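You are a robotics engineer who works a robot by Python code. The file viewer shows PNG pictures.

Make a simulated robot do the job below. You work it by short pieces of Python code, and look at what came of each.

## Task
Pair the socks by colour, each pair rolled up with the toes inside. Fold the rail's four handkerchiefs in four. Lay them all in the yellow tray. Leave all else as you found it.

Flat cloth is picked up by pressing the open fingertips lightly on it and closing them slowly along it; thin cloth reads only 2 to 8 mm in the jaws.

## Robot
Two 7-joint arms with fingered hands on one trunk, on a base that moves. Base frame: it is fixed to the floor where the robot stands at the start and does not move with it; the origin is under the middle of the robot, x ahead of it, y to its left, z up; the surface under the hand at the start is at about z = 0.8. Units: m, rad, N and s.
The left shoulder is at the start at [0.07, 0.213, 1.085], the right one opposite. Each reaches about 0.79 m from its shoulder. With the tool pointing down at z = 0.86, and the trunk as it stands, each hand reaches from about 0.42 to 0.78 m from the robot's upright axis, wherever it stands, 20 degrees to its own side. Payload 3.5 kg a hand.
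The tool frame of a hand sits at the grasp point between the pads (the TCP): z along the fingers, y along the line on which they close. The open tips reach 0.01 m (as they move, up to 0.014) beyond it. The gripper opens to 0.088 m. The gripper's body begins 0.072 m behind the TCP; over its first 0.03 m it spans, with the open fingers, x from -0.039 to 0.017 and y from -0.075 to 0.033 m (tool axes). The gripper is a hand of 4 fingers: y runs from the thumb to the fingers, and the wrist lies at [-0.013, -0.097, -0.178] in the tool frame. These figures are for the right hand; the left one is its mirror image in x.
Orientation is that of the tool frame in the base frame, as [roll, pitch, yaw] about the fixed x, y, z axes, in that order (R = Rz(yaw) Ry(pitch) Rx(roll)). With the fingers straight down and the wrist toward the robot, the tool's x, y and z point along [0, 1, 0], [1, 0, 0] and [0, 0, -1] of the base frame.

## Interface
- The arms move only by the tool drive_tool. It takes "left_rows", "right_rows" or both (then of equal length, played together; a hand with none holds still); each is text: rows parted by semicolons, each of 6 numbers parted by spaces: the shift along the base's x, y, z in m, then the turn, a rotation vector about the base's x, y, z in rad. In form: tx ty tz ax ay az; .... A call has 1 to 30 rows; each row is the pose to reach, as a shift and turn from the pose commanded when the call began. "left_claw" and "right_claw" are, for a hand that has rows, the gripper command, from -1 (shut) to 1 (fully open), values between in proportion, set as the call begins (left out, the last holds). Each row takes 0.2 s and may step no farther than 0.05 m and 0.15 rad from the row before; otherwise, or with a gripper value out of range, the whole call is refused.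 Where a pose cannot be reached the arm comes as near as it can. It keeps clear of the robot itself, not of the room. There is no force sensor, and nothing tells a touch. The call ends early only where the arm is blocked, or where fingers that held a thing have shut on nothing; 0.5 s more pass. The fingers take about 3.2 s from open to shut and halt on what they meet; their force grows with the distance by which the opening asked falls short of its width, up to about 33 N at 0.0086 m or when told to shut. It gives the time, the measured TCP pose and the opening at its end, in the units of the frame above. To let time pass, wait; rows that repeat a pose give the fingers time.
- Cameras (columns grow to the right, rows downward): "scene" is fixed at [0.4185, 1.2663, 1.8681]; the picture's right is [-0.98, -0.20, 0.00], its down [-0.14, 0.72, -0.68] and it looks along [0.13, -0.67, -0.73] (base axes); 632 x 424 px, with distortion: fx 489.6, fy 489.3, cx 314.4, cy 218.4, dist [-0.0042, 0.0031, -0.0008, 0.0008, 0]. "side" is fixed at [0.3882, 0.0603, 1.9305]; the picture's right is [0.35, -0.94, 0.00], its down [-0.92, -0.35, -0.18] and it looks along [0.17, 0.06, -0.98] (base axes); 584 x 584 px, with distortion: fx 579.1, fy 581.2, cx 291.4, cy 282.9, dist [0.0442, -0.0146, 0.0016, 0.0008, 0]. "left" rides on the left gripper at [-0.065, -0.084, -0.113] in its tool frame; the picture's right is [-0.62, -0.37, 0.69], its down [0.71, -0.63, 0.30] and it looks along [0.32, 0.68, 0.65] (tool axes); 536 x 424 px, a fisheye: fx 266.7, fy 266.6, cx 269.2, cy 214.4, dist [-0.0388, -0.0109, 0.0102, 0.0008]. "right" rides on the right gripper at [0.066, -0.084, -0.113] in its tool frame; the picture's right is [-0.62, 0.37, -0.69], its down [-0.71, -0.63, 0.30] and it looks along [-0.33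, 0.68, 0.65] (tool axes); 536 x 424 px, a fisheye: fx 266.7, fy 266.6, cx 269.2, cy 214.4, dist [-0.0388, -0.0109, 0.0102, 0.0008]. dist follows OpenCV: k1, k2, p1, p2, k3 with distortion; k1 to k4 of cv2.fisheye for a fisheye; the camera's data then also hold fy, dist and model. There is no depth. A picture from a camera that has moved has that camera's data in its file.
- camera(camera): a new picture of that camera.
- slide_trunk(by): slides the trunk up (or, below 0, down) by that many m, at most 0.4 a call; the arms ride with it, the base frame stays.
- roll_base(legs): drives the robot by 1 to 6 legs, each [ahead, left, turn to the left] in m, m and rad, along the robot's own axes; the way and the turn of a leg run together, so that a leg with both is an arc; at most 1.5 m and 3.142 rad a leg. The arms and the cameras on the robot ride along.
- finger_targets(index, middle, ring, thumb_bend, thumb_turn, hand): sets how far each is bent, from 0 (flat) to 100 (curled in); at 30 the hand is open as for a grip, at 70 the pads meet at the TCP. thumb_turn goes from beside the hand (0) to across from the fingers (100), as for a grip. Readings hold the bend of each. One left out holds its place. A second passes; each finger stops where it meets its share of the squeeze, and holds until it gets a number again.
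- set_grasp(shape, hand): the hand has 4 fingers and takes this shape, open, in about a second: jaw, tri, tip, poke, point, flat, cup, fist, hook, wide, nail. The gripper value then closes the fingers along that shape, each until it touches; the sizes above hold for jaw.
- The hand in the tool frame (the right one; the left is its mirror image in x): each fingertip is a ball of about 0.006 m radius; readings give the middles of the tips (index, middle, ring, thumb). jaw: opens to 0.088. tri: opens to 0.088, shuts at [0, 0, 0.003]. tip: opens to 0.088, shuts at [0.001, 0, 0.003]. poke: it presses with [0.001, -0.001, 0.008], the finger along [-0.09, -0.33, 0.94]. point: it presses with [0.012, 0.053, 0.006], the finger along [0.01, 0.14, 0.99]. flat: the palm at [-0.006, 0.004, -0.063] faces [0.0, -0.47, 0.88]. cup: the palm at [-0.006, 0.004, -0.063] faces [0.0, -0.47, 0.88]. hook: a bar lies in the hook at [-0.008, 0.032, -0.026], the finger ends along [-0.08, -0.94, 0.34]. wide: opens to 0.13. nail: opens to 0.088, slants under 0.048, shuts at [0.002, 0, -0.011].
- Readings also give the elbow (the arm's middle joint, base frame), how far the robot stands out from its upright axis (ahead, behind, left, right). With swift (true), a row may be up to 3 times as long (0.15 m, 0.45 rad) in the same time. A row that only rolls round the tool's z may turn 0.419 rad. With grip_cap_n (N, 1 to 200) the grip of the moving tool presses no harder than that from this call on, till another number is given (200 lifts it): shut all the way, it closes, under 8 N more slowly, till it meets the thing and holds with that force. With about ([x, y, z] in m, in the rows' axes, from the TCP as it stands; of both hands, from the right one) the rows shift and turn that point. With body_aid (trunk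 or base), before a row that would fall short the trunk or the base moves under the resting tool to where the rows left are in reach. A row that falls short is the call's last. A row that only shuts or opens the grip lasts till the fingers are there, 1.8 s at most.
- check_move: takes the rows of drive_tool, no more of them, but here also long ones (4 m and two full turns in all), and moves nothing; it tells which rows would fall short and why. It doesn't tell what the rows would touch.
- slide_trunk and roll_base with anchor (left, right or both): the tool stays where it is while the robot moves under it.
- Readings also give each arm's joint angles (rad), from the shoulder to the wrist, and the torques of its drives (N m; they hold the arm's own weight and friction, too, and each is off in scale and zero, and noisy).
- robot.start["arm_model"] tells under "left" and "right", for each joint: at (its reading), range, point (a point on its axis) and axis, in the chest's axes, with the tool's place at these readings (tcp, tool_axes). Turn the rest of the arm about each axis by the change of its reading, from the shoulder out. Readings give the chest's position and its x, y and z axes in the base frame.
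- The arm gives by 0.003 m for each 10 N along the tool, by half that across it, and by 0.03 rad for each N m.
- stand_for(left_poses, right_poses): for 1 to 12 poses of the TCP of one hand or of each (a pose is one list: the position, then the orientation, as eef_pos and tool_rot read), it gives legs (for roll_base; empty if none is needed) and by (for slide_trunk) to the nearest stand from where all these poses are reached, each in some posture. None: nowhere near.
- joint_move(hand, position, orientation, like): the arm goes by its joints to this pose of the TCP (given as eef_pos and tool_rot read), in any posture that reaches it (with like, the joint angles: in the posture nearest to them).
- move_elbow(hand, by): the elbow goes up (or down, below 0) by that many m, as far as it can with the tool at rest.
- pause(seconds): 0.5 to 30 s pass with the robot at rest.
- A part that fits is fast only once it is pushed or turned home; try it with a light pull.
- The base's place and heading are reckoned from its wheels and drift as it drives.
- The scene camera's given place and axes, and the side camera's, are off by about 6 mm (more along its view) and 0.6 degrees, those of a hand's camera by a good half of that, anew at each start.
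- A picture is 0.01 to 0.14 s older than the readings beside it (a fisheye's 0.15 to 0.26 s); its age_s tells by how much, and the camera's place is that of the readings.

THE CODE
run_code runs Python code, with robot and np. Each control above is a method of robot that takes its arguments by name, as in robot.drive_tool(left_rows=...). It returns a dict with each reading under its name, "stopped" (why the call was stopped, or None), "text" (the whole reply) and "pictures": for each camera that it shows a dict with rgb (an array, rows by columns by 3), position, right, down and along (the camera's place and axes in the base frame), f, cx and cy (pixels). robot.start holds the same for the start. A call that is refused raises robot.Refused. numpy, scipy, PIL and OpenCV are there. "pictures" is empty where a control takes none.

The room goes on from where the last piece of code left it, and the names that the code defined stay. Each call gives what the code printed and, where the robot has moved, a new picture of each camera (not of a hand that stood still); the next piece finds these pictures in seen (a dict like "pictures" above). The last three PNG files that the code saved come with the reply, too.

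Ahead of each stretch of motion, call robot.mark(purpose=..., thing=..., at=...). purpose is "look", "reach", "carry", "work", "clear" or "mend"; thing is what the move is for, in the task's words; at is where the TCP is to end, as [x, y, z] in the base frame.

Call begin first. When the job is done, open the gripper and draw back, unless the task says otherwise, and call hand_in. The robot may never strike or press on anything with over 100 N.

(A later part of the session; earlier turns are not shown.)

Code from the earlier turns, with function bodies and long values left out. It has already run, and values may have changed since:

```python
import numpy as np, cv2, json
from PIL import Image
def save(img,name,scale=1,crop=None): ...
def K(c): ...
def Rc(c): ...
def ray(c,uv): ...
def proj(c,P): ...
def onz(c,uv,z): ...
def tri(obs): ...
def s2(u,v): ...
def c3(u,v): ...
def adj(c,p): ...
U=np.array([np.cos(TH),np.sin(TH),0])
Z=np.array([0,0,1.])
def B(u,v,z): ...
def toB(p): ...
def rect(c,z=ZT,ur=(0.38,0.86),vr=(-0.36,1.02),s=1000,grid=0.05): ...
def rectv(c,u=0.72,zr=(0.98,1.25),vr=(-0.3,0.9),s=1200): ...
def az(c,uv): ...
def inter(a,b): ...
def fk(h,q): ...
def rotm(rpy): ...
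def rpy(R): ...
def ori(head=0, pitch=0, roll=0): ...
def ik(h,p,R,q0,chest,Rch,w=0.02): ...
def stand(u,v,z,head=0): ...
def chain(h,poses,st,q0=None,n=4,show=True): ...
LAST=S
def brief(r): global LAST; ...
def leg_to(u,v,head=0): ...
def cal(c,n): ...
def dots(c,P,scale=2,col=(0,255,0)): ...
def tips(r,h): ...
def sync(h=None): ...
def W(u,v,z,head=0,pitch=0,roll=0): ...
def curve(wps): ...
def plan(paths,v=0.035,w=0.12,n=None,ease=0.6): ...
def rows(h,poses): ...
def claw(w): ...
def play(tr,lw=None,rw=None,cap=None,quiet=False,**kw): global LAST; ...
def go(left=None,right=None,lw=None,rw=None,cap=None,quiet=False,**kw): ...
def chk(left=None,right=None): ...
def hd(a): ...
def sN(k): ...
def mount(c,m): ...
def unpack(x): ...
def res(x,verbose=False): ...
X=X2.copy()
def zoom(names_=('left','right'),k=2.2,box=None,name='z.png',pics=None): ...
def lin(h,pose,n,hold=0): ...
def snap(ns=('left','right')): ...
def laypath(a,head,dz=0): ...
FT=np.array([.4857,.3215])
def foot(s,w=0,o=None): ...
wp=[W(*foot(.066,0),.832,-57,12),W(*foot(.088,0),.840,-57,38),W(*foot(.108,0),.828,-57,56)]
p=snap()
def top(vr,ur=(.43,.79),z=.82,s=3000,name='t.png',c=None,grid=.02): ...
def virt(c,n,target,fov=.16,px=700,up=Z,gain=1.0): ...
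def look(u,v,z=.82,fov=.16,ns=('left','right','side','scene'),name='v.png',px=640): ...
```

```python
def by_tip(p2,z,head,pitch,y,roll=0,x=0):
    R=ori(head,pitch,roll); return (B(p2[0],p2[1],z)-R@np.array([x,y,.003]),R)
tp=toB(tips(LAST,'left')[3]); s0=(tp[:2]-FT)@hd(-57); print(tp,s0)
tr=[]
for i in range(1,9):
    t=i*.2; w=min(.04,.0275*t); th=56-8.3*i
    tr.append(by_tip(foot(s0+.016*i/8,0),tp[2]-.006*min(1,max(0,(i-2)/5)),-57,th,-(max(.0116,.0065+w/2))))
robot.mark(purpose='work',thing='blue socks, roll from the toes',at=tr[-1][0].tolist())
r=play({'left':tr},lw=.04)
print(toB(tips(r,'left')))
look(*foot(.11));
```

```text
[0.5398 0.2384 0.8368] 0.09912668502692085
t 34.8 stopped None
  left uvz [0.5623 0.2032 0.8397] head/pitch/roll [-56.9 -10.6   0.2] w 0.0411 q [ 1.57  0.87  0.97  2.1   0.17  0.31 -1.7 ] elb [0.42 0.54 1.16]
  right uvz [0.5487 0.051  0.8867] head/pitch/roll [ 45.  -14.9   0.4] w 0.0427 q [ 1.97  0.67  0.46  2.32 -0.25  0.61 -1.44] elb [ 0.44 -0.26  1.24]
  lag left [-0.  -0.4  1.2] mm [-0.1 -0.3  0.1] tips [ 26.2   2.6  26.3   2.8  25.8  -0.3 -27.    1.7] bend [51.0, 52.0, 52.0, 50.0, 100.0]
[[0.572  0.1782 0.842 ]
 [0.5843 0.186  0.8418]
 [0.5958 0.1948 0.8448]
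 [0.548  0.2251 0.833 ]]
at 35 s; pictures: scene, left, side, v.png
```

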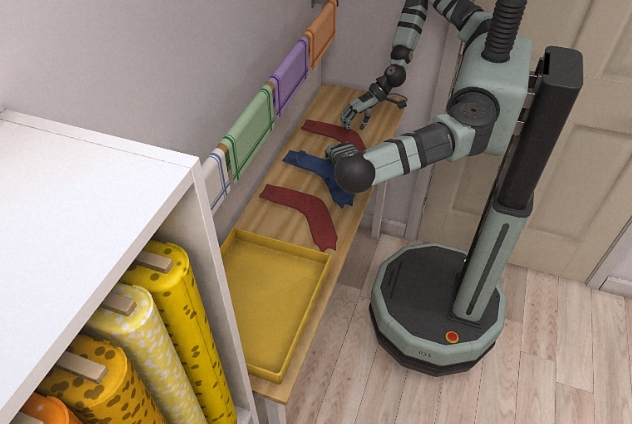

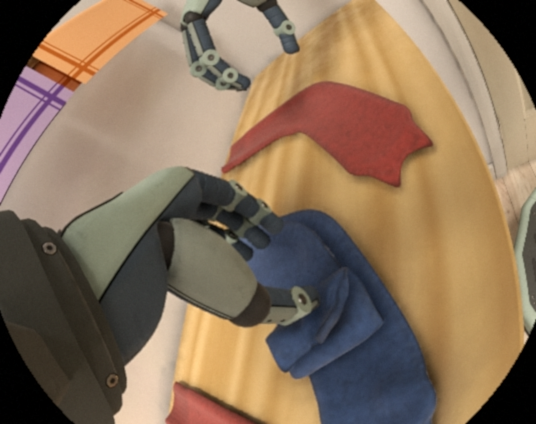

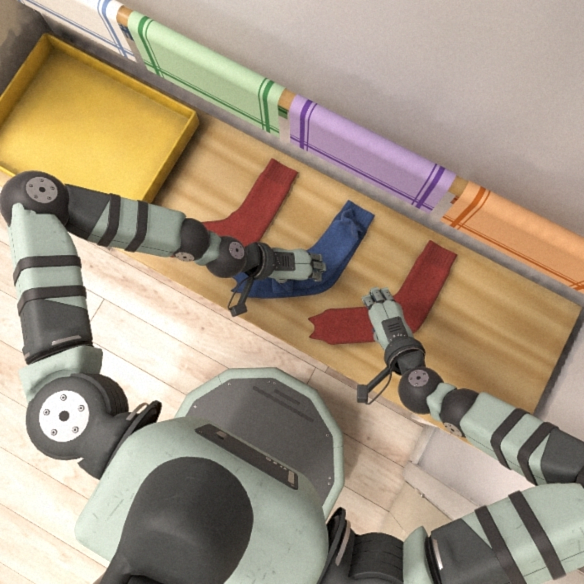

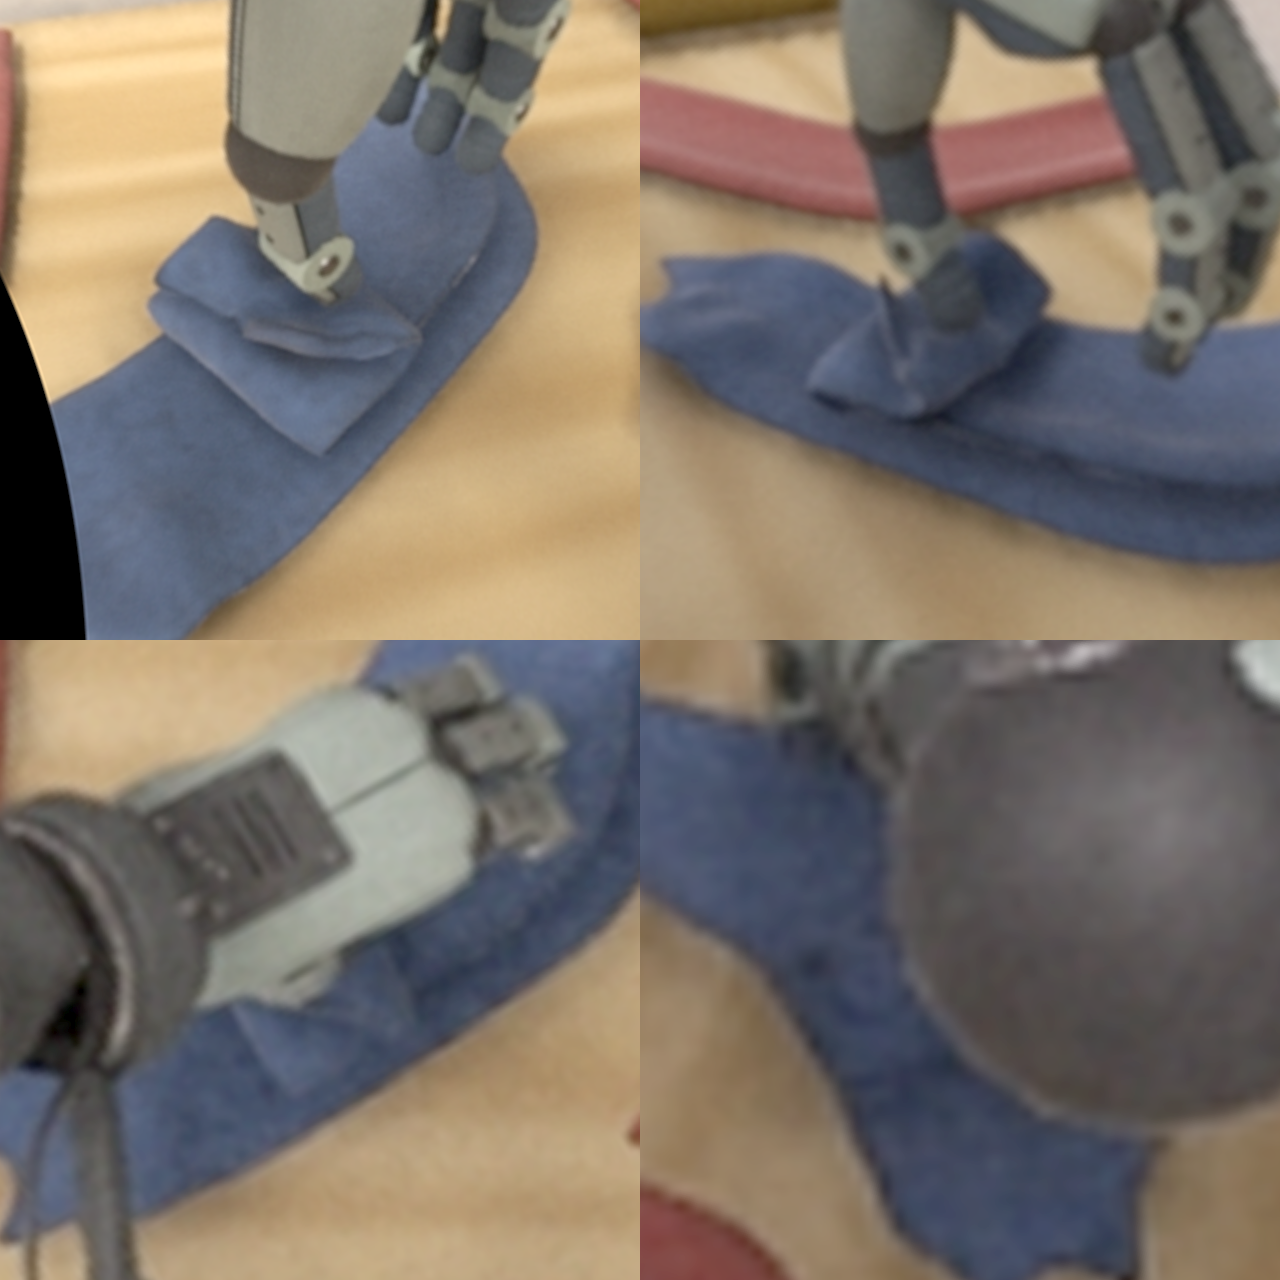

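```python
robot.mark(purpose='mend',thing='blue socks, upper toe',at=B(*foot(.185),.835).tolist())
wp=[by_tip(foot(.120,.002),.826,-57,-12,-.027),by_tip(foot(.14,.003),.824,-57,-14,-.027),by_tip(foot(.158,.003),.821,-57,-15,-.027)]
r=go(left=wp,v=.008)
print(toB(tips(r,'left')))
look(*foot(.12));
```

```text
t 36.9 stopped None
  left uvz [0.5881 0.1682 0.832 ] head/pitch/roll [-57.  -14.8   0. ] w 0.0411 q [ 1.5   0.76  1.    1.98  0.06  0.3  -1.71] elb [0.44 0.52 1.14]
  right uvz [0.5486 0.051  0.8867] head/pitch/roll [ 45.  -14.9   0.4] w 0.0427 q [ 1.97  0.67  0.46  2.32 -0.25  0.61 -1.44] elb [ 0.44 -0.26  1.24]
  lag left [ 0.  -1.2  1.1] mm [0.2 0.1 0. ] tips [ 26.2   2.6  26.3   2.8  25.8  -0.3 -27.    1.7] bend [51.0, 52.0, 52.0, 50.0, 100.0]
[[0.5976 0.1434 0.8362]
 [0.6099 0.1513 0.836 ]
 [0.6213 0.1602 0.8389]
 [0.5741 0.1898 0.8235]]
at 37 s; pictures: scene, left, side, v.png
```

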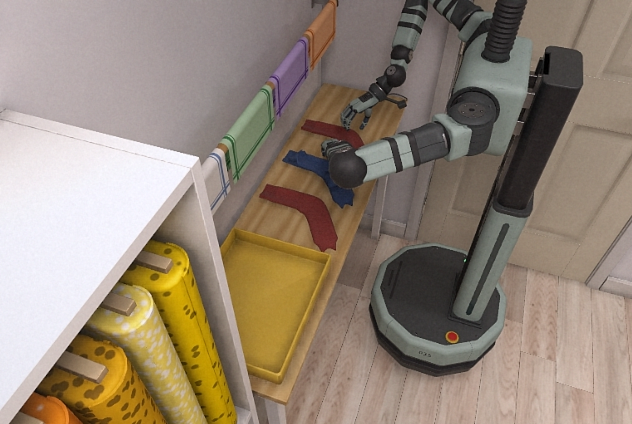

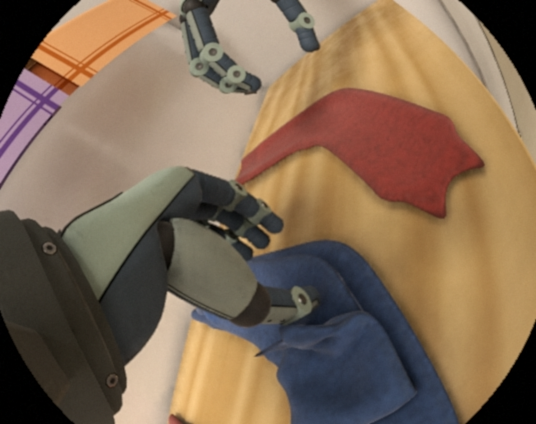

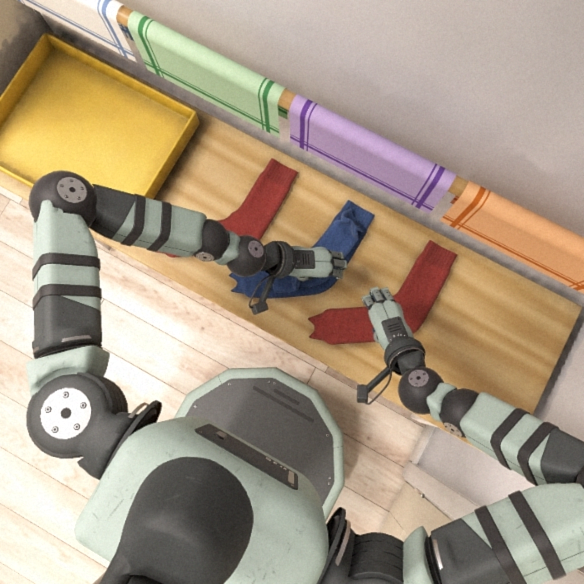

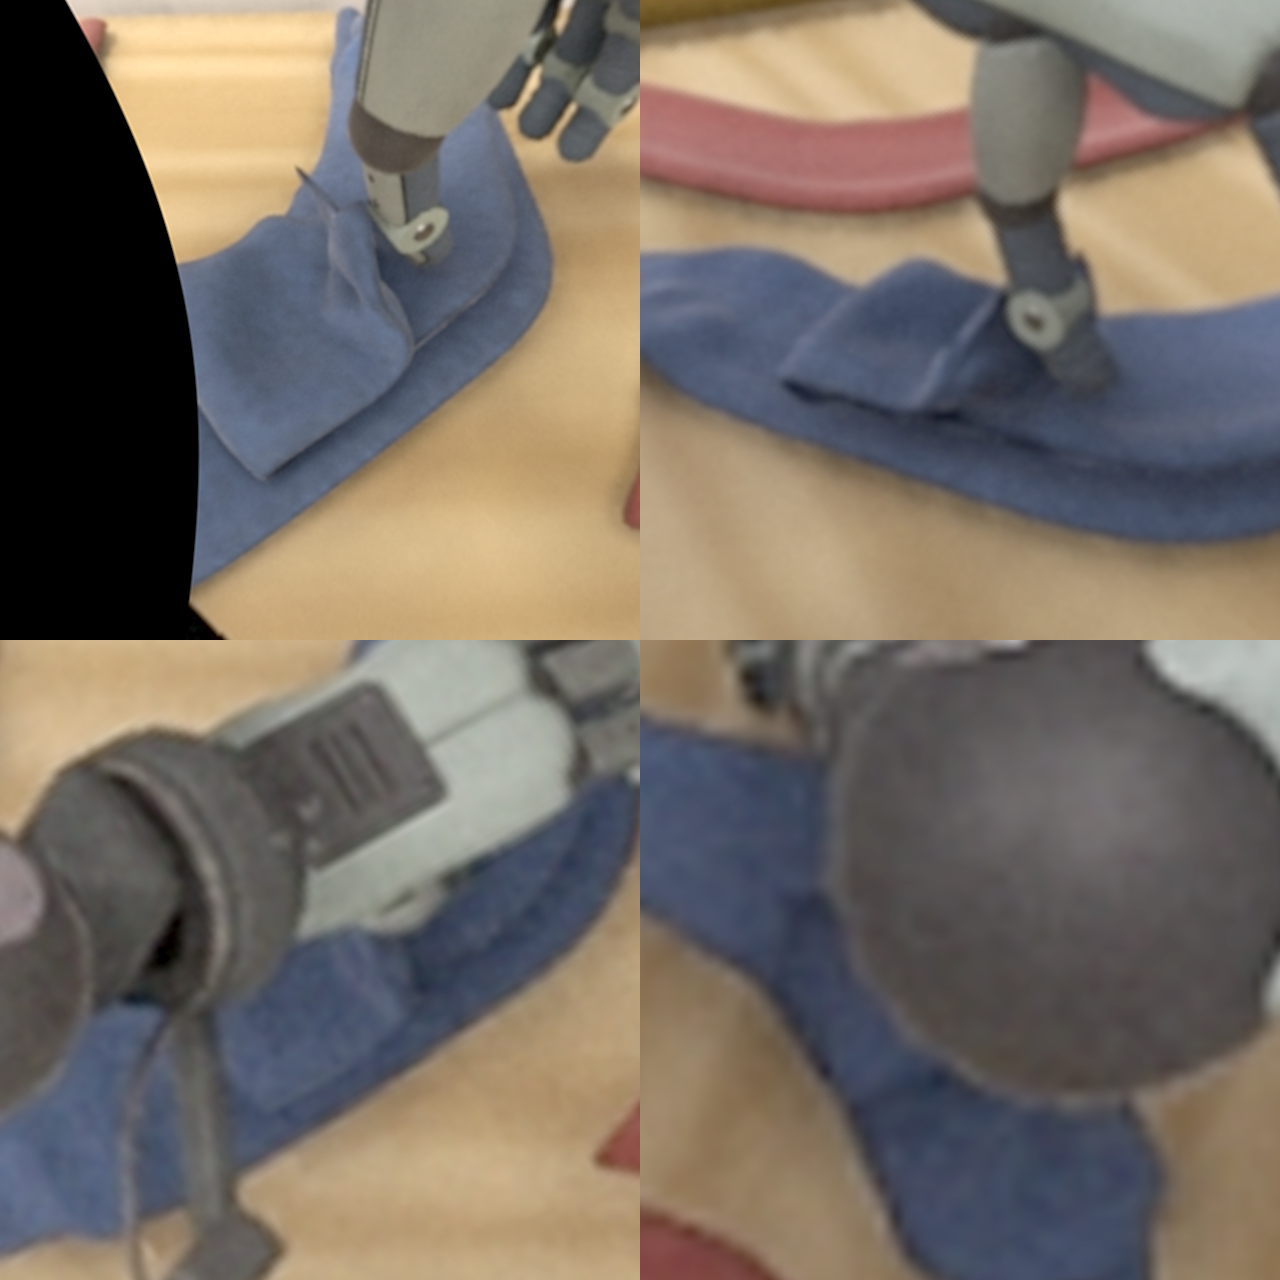

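```python
robot.mark(purpose='mend',thing='blue socks, lower toe',at=B(*foot(.028),.835).tolist())
r=go(left=[W(*foot(.187,.003),.862,-57,-12),W(*foot(.09,0),.868,-57,-6),W(*foot(.028,-.002),.835,-57,-3)],v=.025)
p=look(*foot(.07),fov=.2);
def rectc(c,n,vr,ur,z,name,s=3500,grid=.02): Image.fromarray((255*(rect(cal(c,n),z=z,ur=ur,vr=vr,s=s,grid=grid)/255.)**(1/1.4)).astype(np.uint8)).save(name)
rectc(p['left'],'left',(.14,.38),(.43,.63),.806,'t.png')
```

```text
t 40.1 stopped None
  left uvz [0.4992 0.2962 0.8356] head/pitch/roll [-56.8  -3.    0. ] w 0.0411 q [ 1.71  1.2   0.83  2.28  0.33  0.25 -1.82] elb [0.33 0.6  1.17]
  right uvz [0.5488 0.0509 0.8866] head/pitch/roll [ 45.  -14.9   0.4] w 0.0427 q [ 1.97  0.67  0.46  2.32 -0.25  0.6  -1.44] elb [ 0.44 -0.26  1.24]
  lag left [-0.  -0.7  0.6] mm [-0.  -0.   0.2] tips [ 26.2   2.6  26.3   2.8  25.8  -0.3 -27.    1.7] bend [51.0, 52.0, 52.0, 50.0, 100.0]
at 40 s; pictures: scene, left, side, v.png, t.png
```

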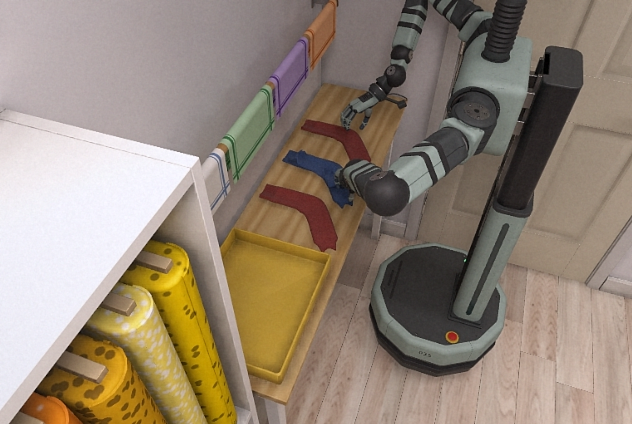

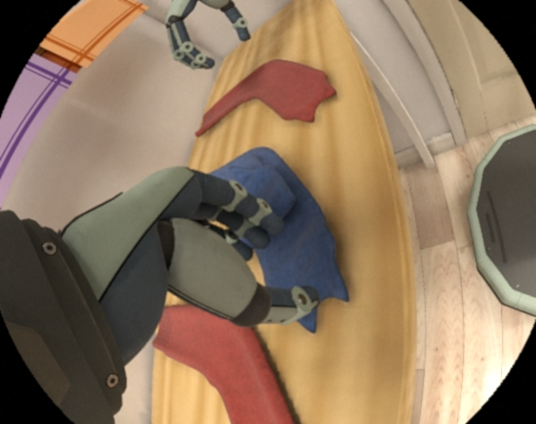

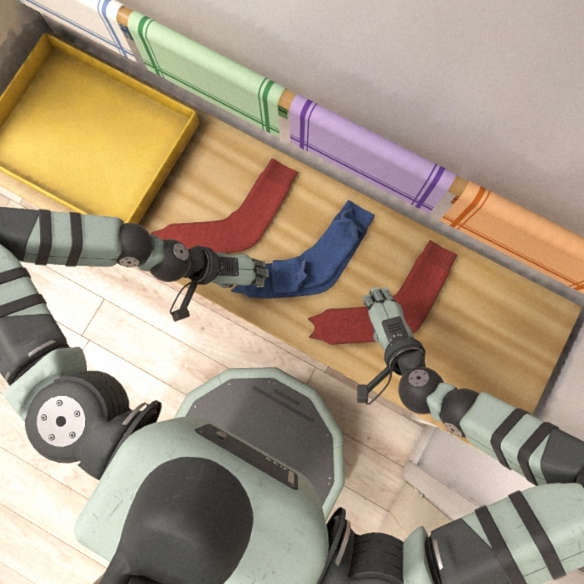

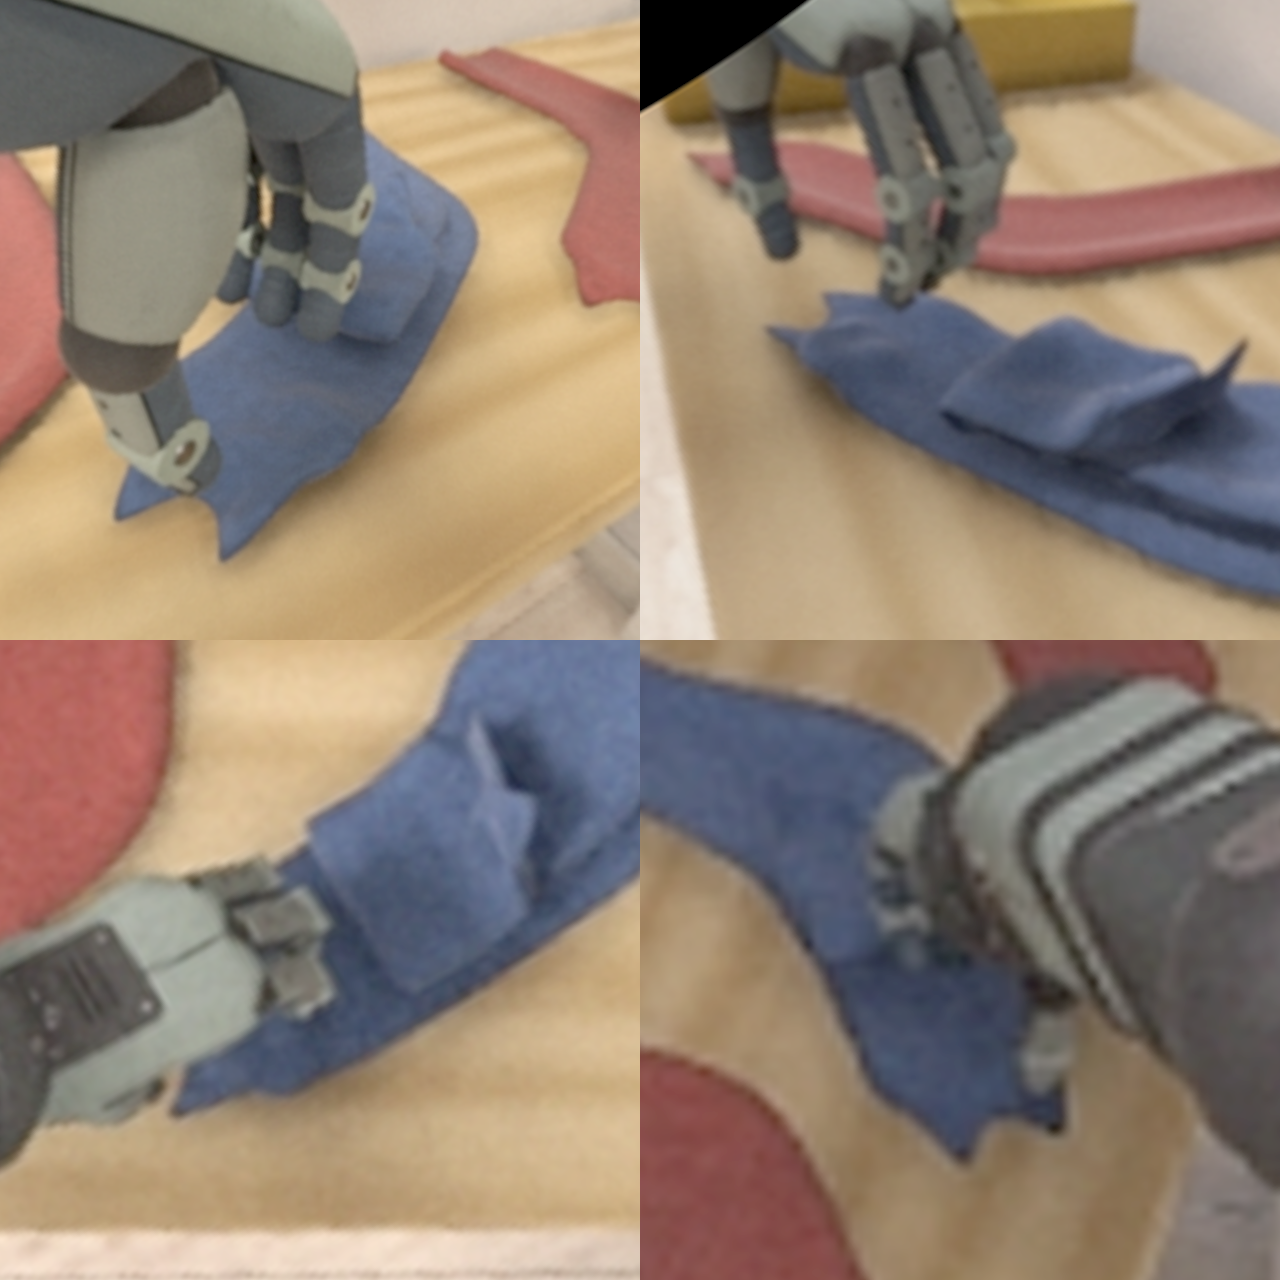

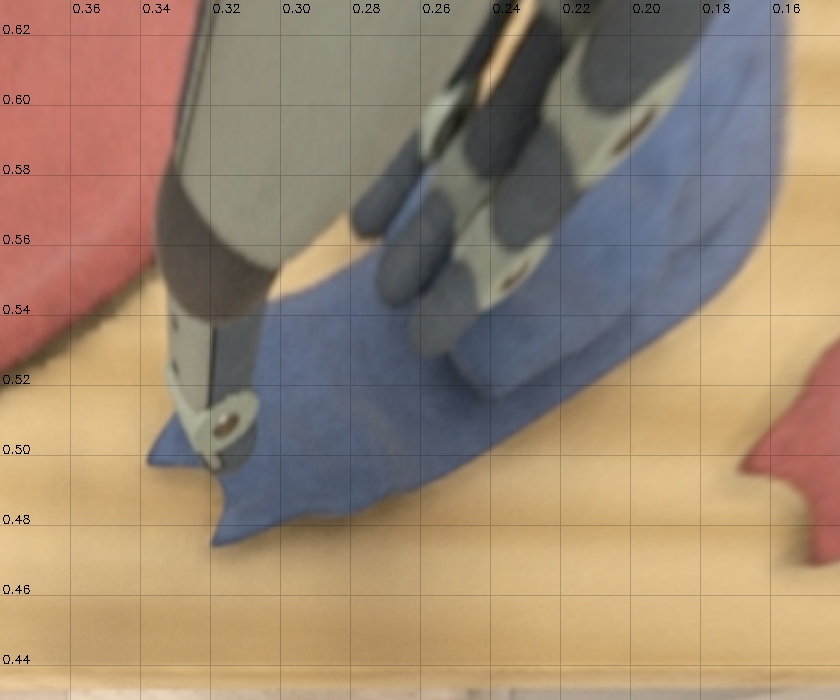

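```python
p=snap(('left','right','side'))
edge=np.array([B(.443,v,.80) for v in np.arange(-.3,.94,.04)]+[B(.779,v,.80) for v in np.arange(-.3,.94,.04)])
save(dots(cal(p['left'],'left'),np.vstack([X,edge,tips(LAST,'left')]),3),'a.png')
save(dots(cal(p['right'],'right'),np.vstack([X,edge,tips(LAST,'left')]),3),'b.png')
print(p['left']['position'],seen['left']['position'],p['left']['age_s'])
```

```text
[0.4394 0.2772 0.9439] [0.4394 0.2772 0.9439] 0.213
at 40 s; pictures: a.png, b.png
```

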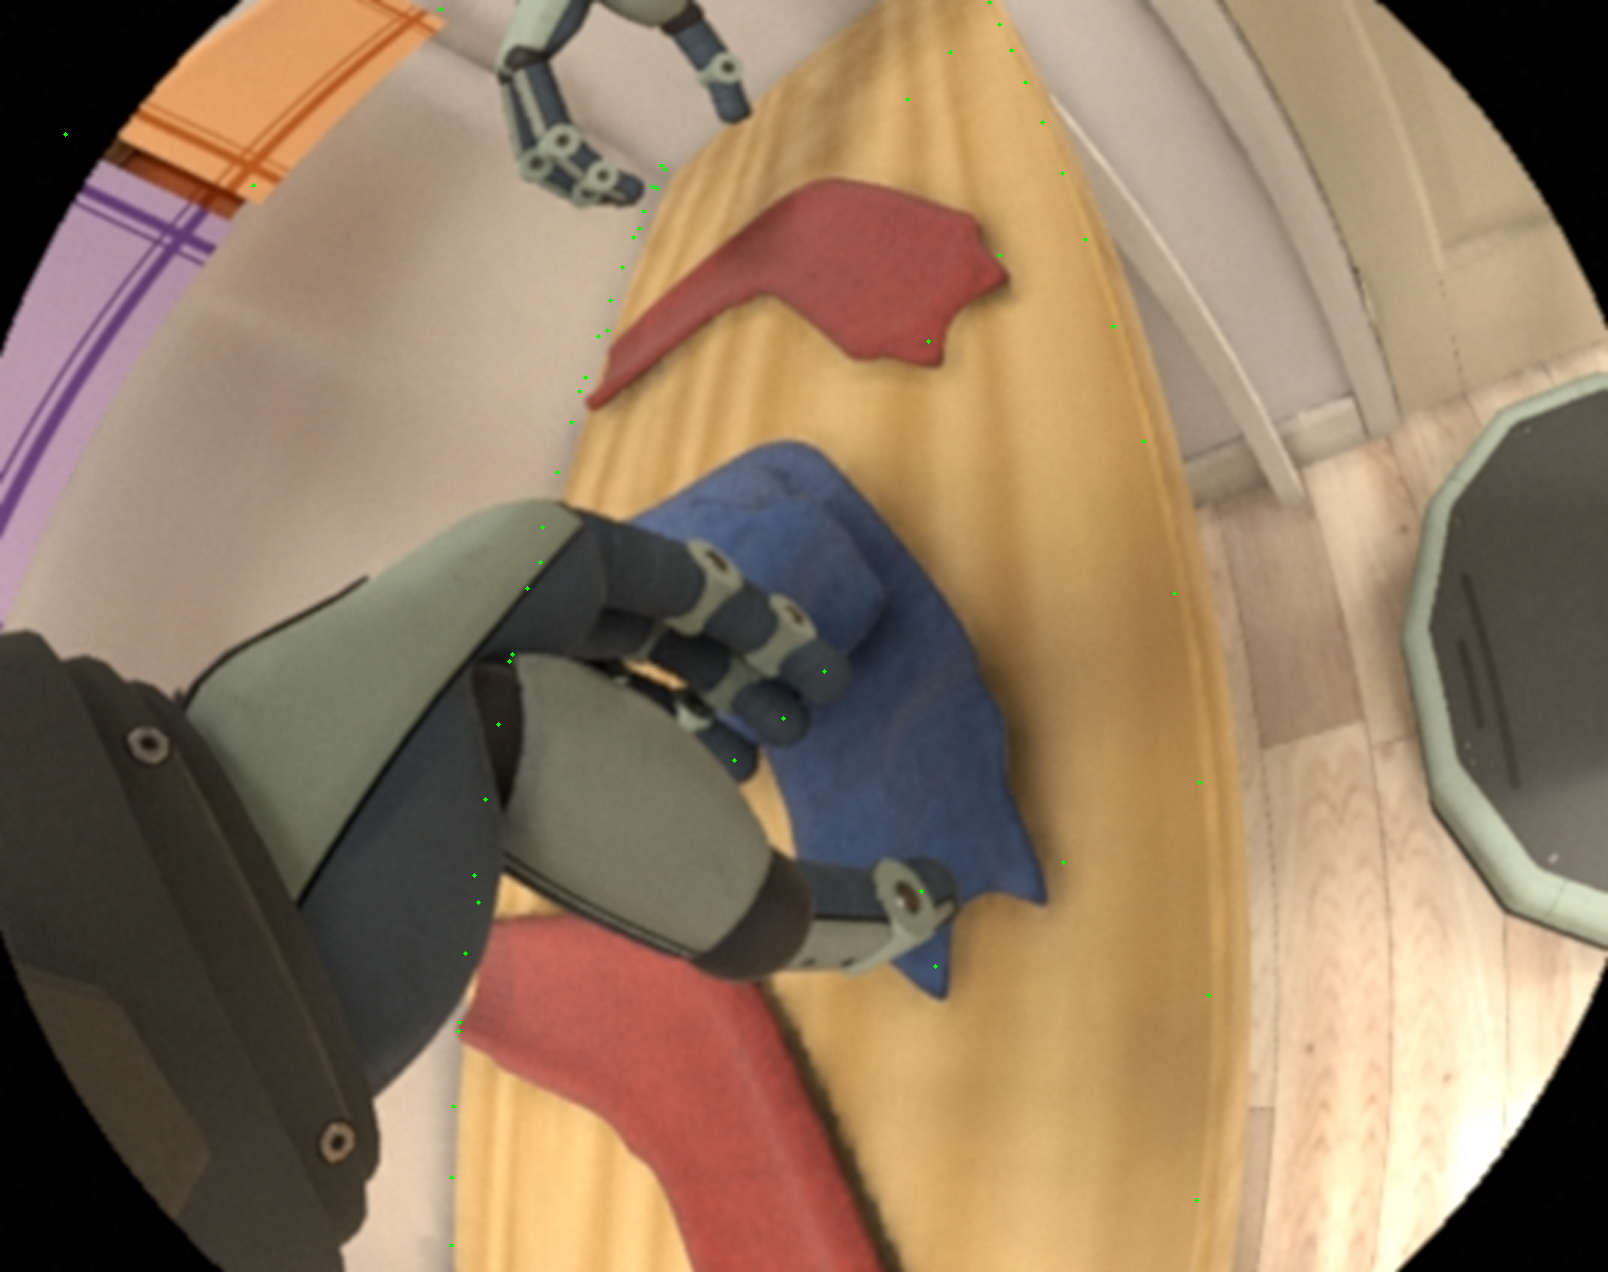

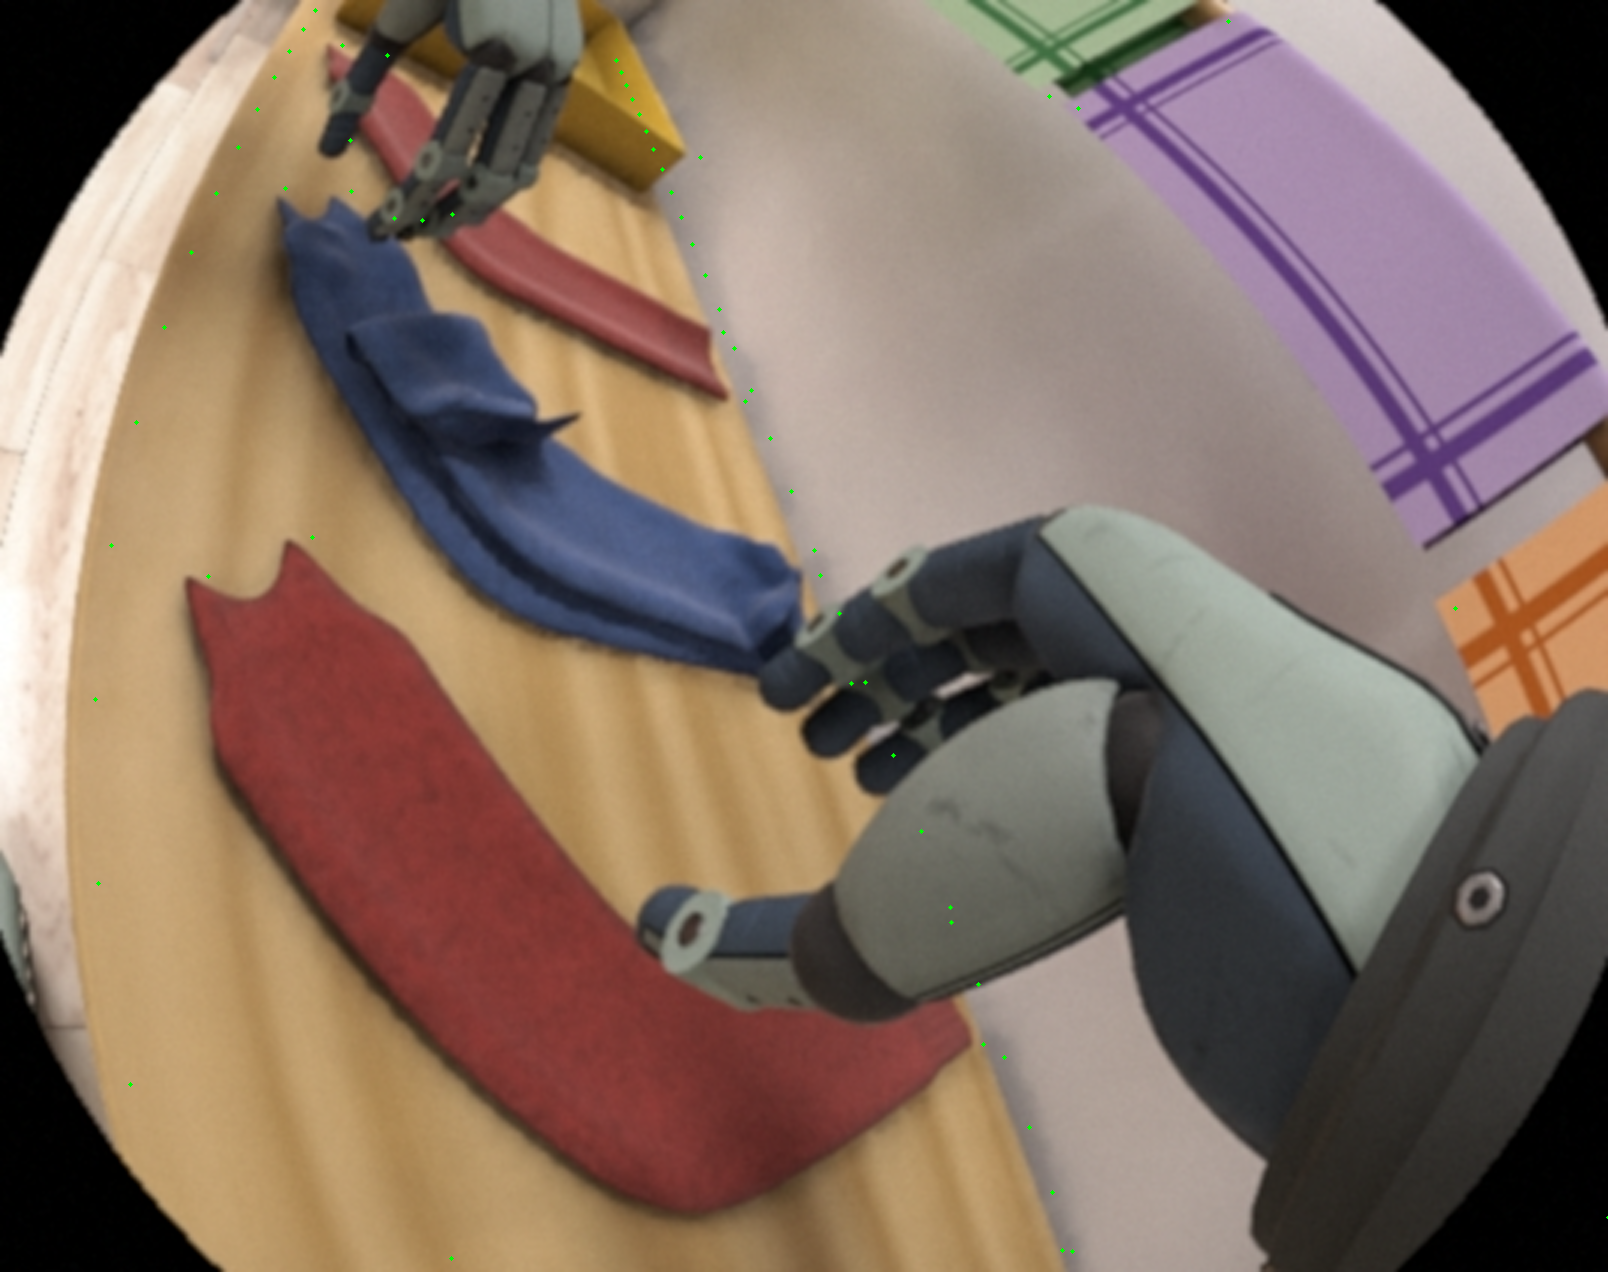

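```python
VIEWS=[(dict(p),dict(LAST))]
robot.mark(purpose='mend',thing='blue socks, lower toe',at=B(*foot(.034),.809).tolist())
r=go(left=[W(*foot(.021,-.001),.8075,-57,-3)],v=.008,lw=.027)
print(r['left_joint torques'])
look(*foot(.03),fov=.12,ns=('left','right'));
```

```text
t 41.5 stopped None
  left uvz [0.4966 0.3019 0.8106] head/pitch/roll [-56.8  -3.2   0. ] w 0.0262 q [ 1.62  1.2   0.83  2.23  0.25  0.24 -1.9 ] elb [0.33 0.6  1.16]
  right uvz [0.5488 0.0511 0.8866] head/pitch/roll [ 45.  -14.9   0.4] w 0.0427 q [ 1.97  0.67  0.46  2.33 -0.25  0.6  -1.44] elb [ 0.44 -0.26  1.25]
  lag left [ 0.3 -1.5  3.1] mm [-0.2 -0.1  0.2] tips [ 19.    2.7  18.7   2.7  19.7   0.  -16.7   2.4] bend [58.0, 58.0, 58.0, 59.0, 100.0]
[6.24, -0.64, 4.15, 1.92, 0.0, 0.29, 0.0]
at 41 s; pictures: scene, left, side, v.png
```

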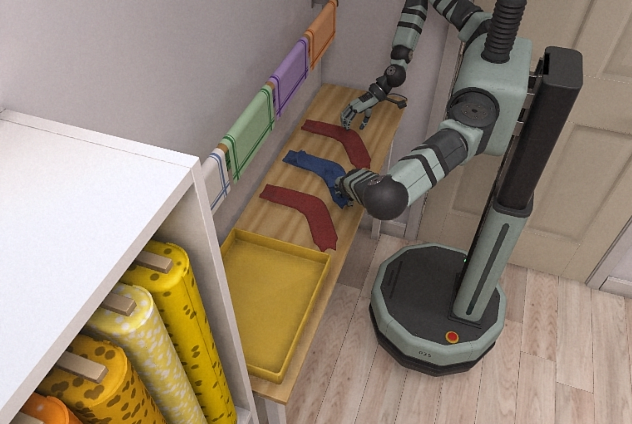

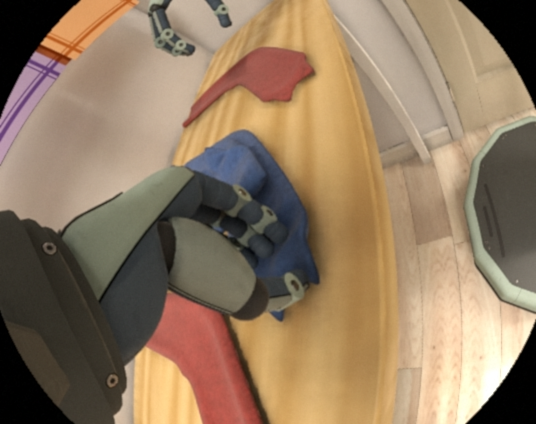

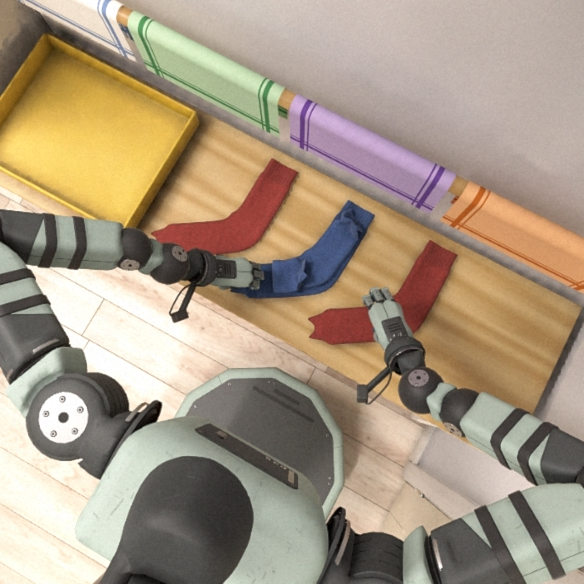

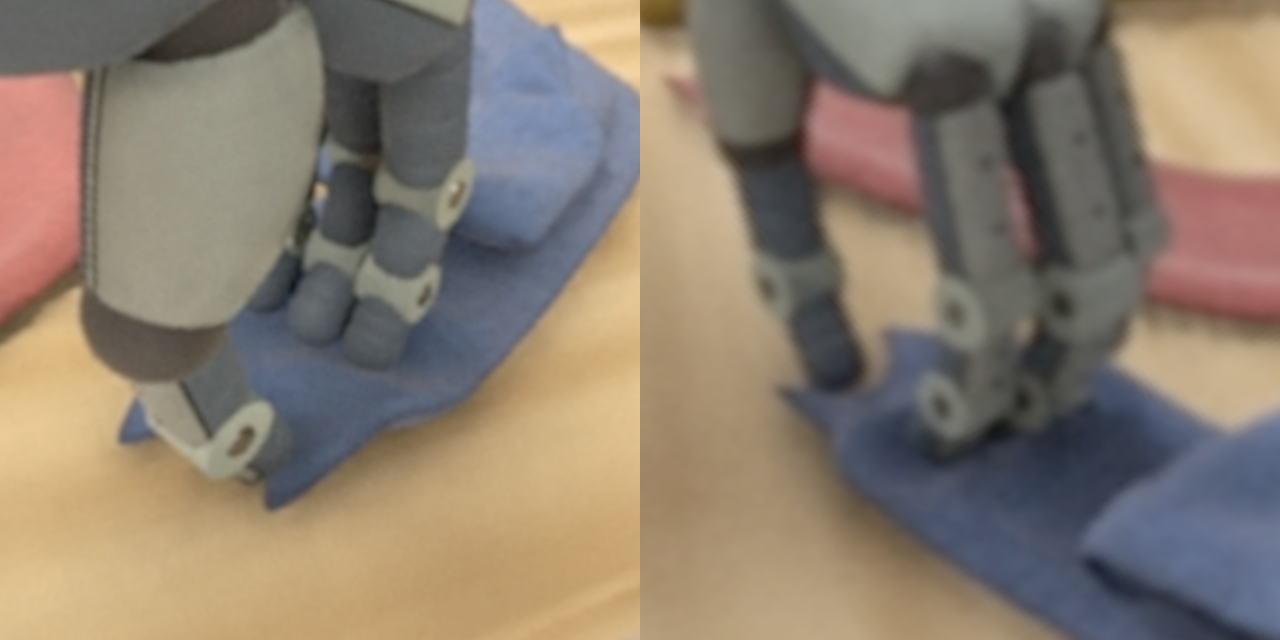

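```python
r=play({'left':lin('left',W(*foot(.032,-.001),.8085,-57,-2),5,2)},lw=0)
look(*foot(.03),fov=.12,ns=('left','right'),name='a.png');
robot.mark(purpose='work',thing='blue socks, roll from the toes',at=B(*foot(.075),.858).tolist())
r=go(left=[W(*foot(.042,0),.835,-57,6),W(*foot(.075,.001),.858,-57,22)],v=.012)
look(*foot(.08),.83,fov=.16,ns=('left','right'));
```

```text
t 43.4 stopped None
  left uvz [0.5025 0.2924 0.8114] head/pitch/roll [-57.   -2.3   0. ] w 0.0 q [ 1.62  1.14  0.84  2.22  0.27  0.26 -1.85] elb [0.35 0.59 1.16]
  right uvz [0.5488 0.051  0.8865] head/pitch/roll [ 45.  -14.9   0.4] w 0.0427 q [ 1.97  0.67  0.46  2.33 -0.25  0.6  -1.44] elb [ 0.44 -0.26  1.25]
  lag left [ 0.2 -1.7  2.9] mm [-0.3 -0.2  0. ] tips [ 4.3  4.4  2.5  3.  -0.9  0.1 -6.   4.2] bend [70.0, 71.0, 72.0, 70.0, 100.0]
t 45.7 stopped None
  left uvz [0.5276 0.2579 0.8592] head/pitch/roll [-56.9  22.    0.1] w 0.0 q [ 1.87  0.62  0.98  2.09  0.86  0.09 -1.17] elb [0.46 0.49 1.23]
  right uvz [0.5491 0.0511 0.8868] head/pitch/roll [ 45.  -14.9   0.3] w 0.0427 q [ 1.98  0.67  0.46  2.33 -0.24  0.61 -1.44] elb [ 0.44 -0.26  1.25]
  lag left [ 0.2 -1.2  1.2] mm [ 0.1 -0.1  0.1] tips [ 2.7  4.3  1.3  3.  -0.9  0.1 -0.5  1.8] bend [69.0, 71.0, 72.0, 70.0, 100.0]
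at 46 s; pictures: scene, left, side, a.png, v.png
```

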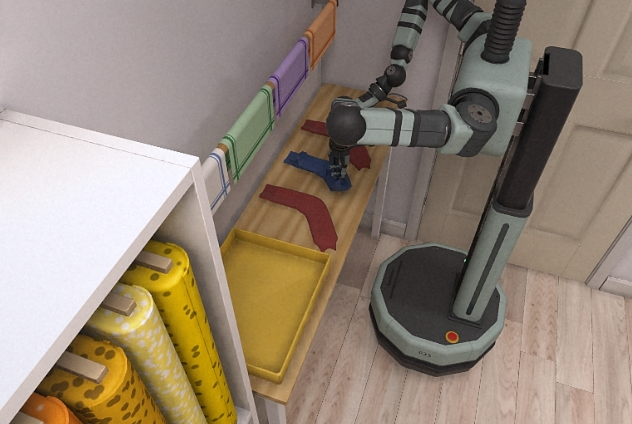

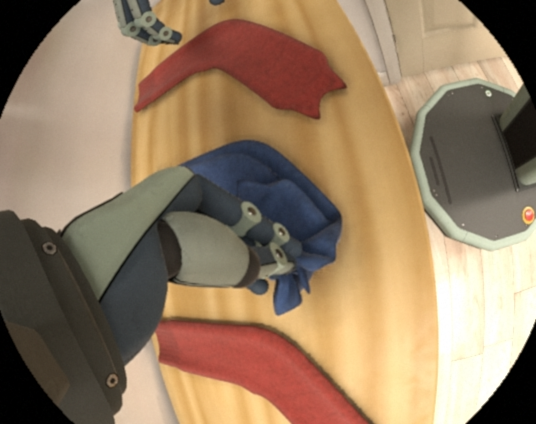

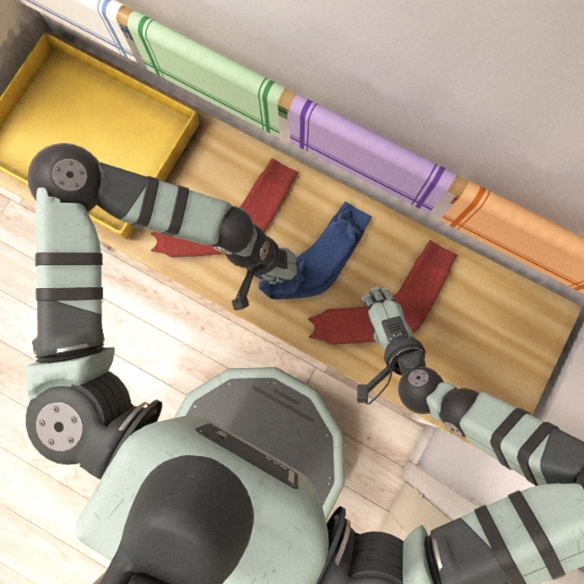

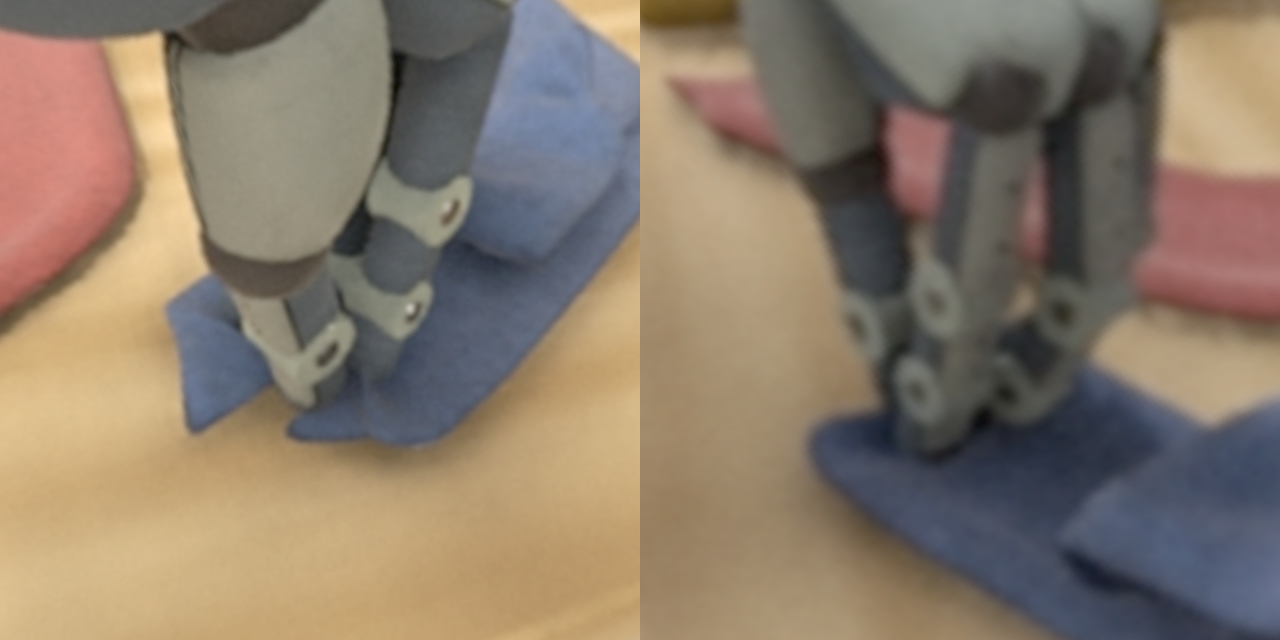

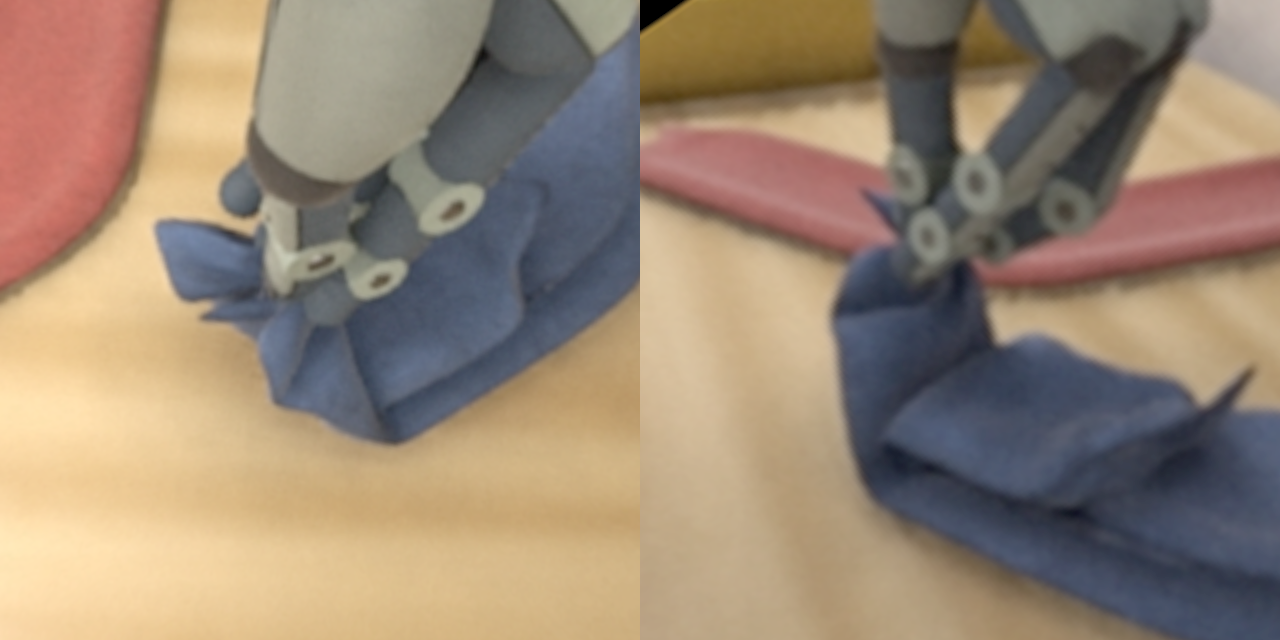

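```python
r=go(left=[W(*foot(.102,.002),.853,-57,34),W(*foot(.128,.003),.834,-57,42)],v=.012)
look(*foot(.11),.82,fov=.16);
```

```text
t 48.2 stopped None
  left uvz [0.5573 0.2152 0.8349] head/pitch/roll [-57.   41.8  -0.2] w 0.0 q [ 1.79  0.12  0.95  1.58  1.05 -0.25 -1.13] elb [0.5  0.35 1.22]
  right uvz [0.5489 0.0511 0.8869] head/pitch/roll [ 45.  -14.9   0.3] w 0.0427 q [ 1.98  0.67  0.46  2.33 -0.24  0.61 -1.43] elb [ 0.44 -0.26  1.25]
  lag left [-0.6 -0.6  0.9] mm [-0.3  0.1 -0. ] tips [ 4.4  4.3  1.7  3.3 -0.9  0.1  1.2  1.7] bend [68.0, 71.0, 72.0, 70.0, 100.0]
at 49 s; pictures: scene, left, side, v.png
```

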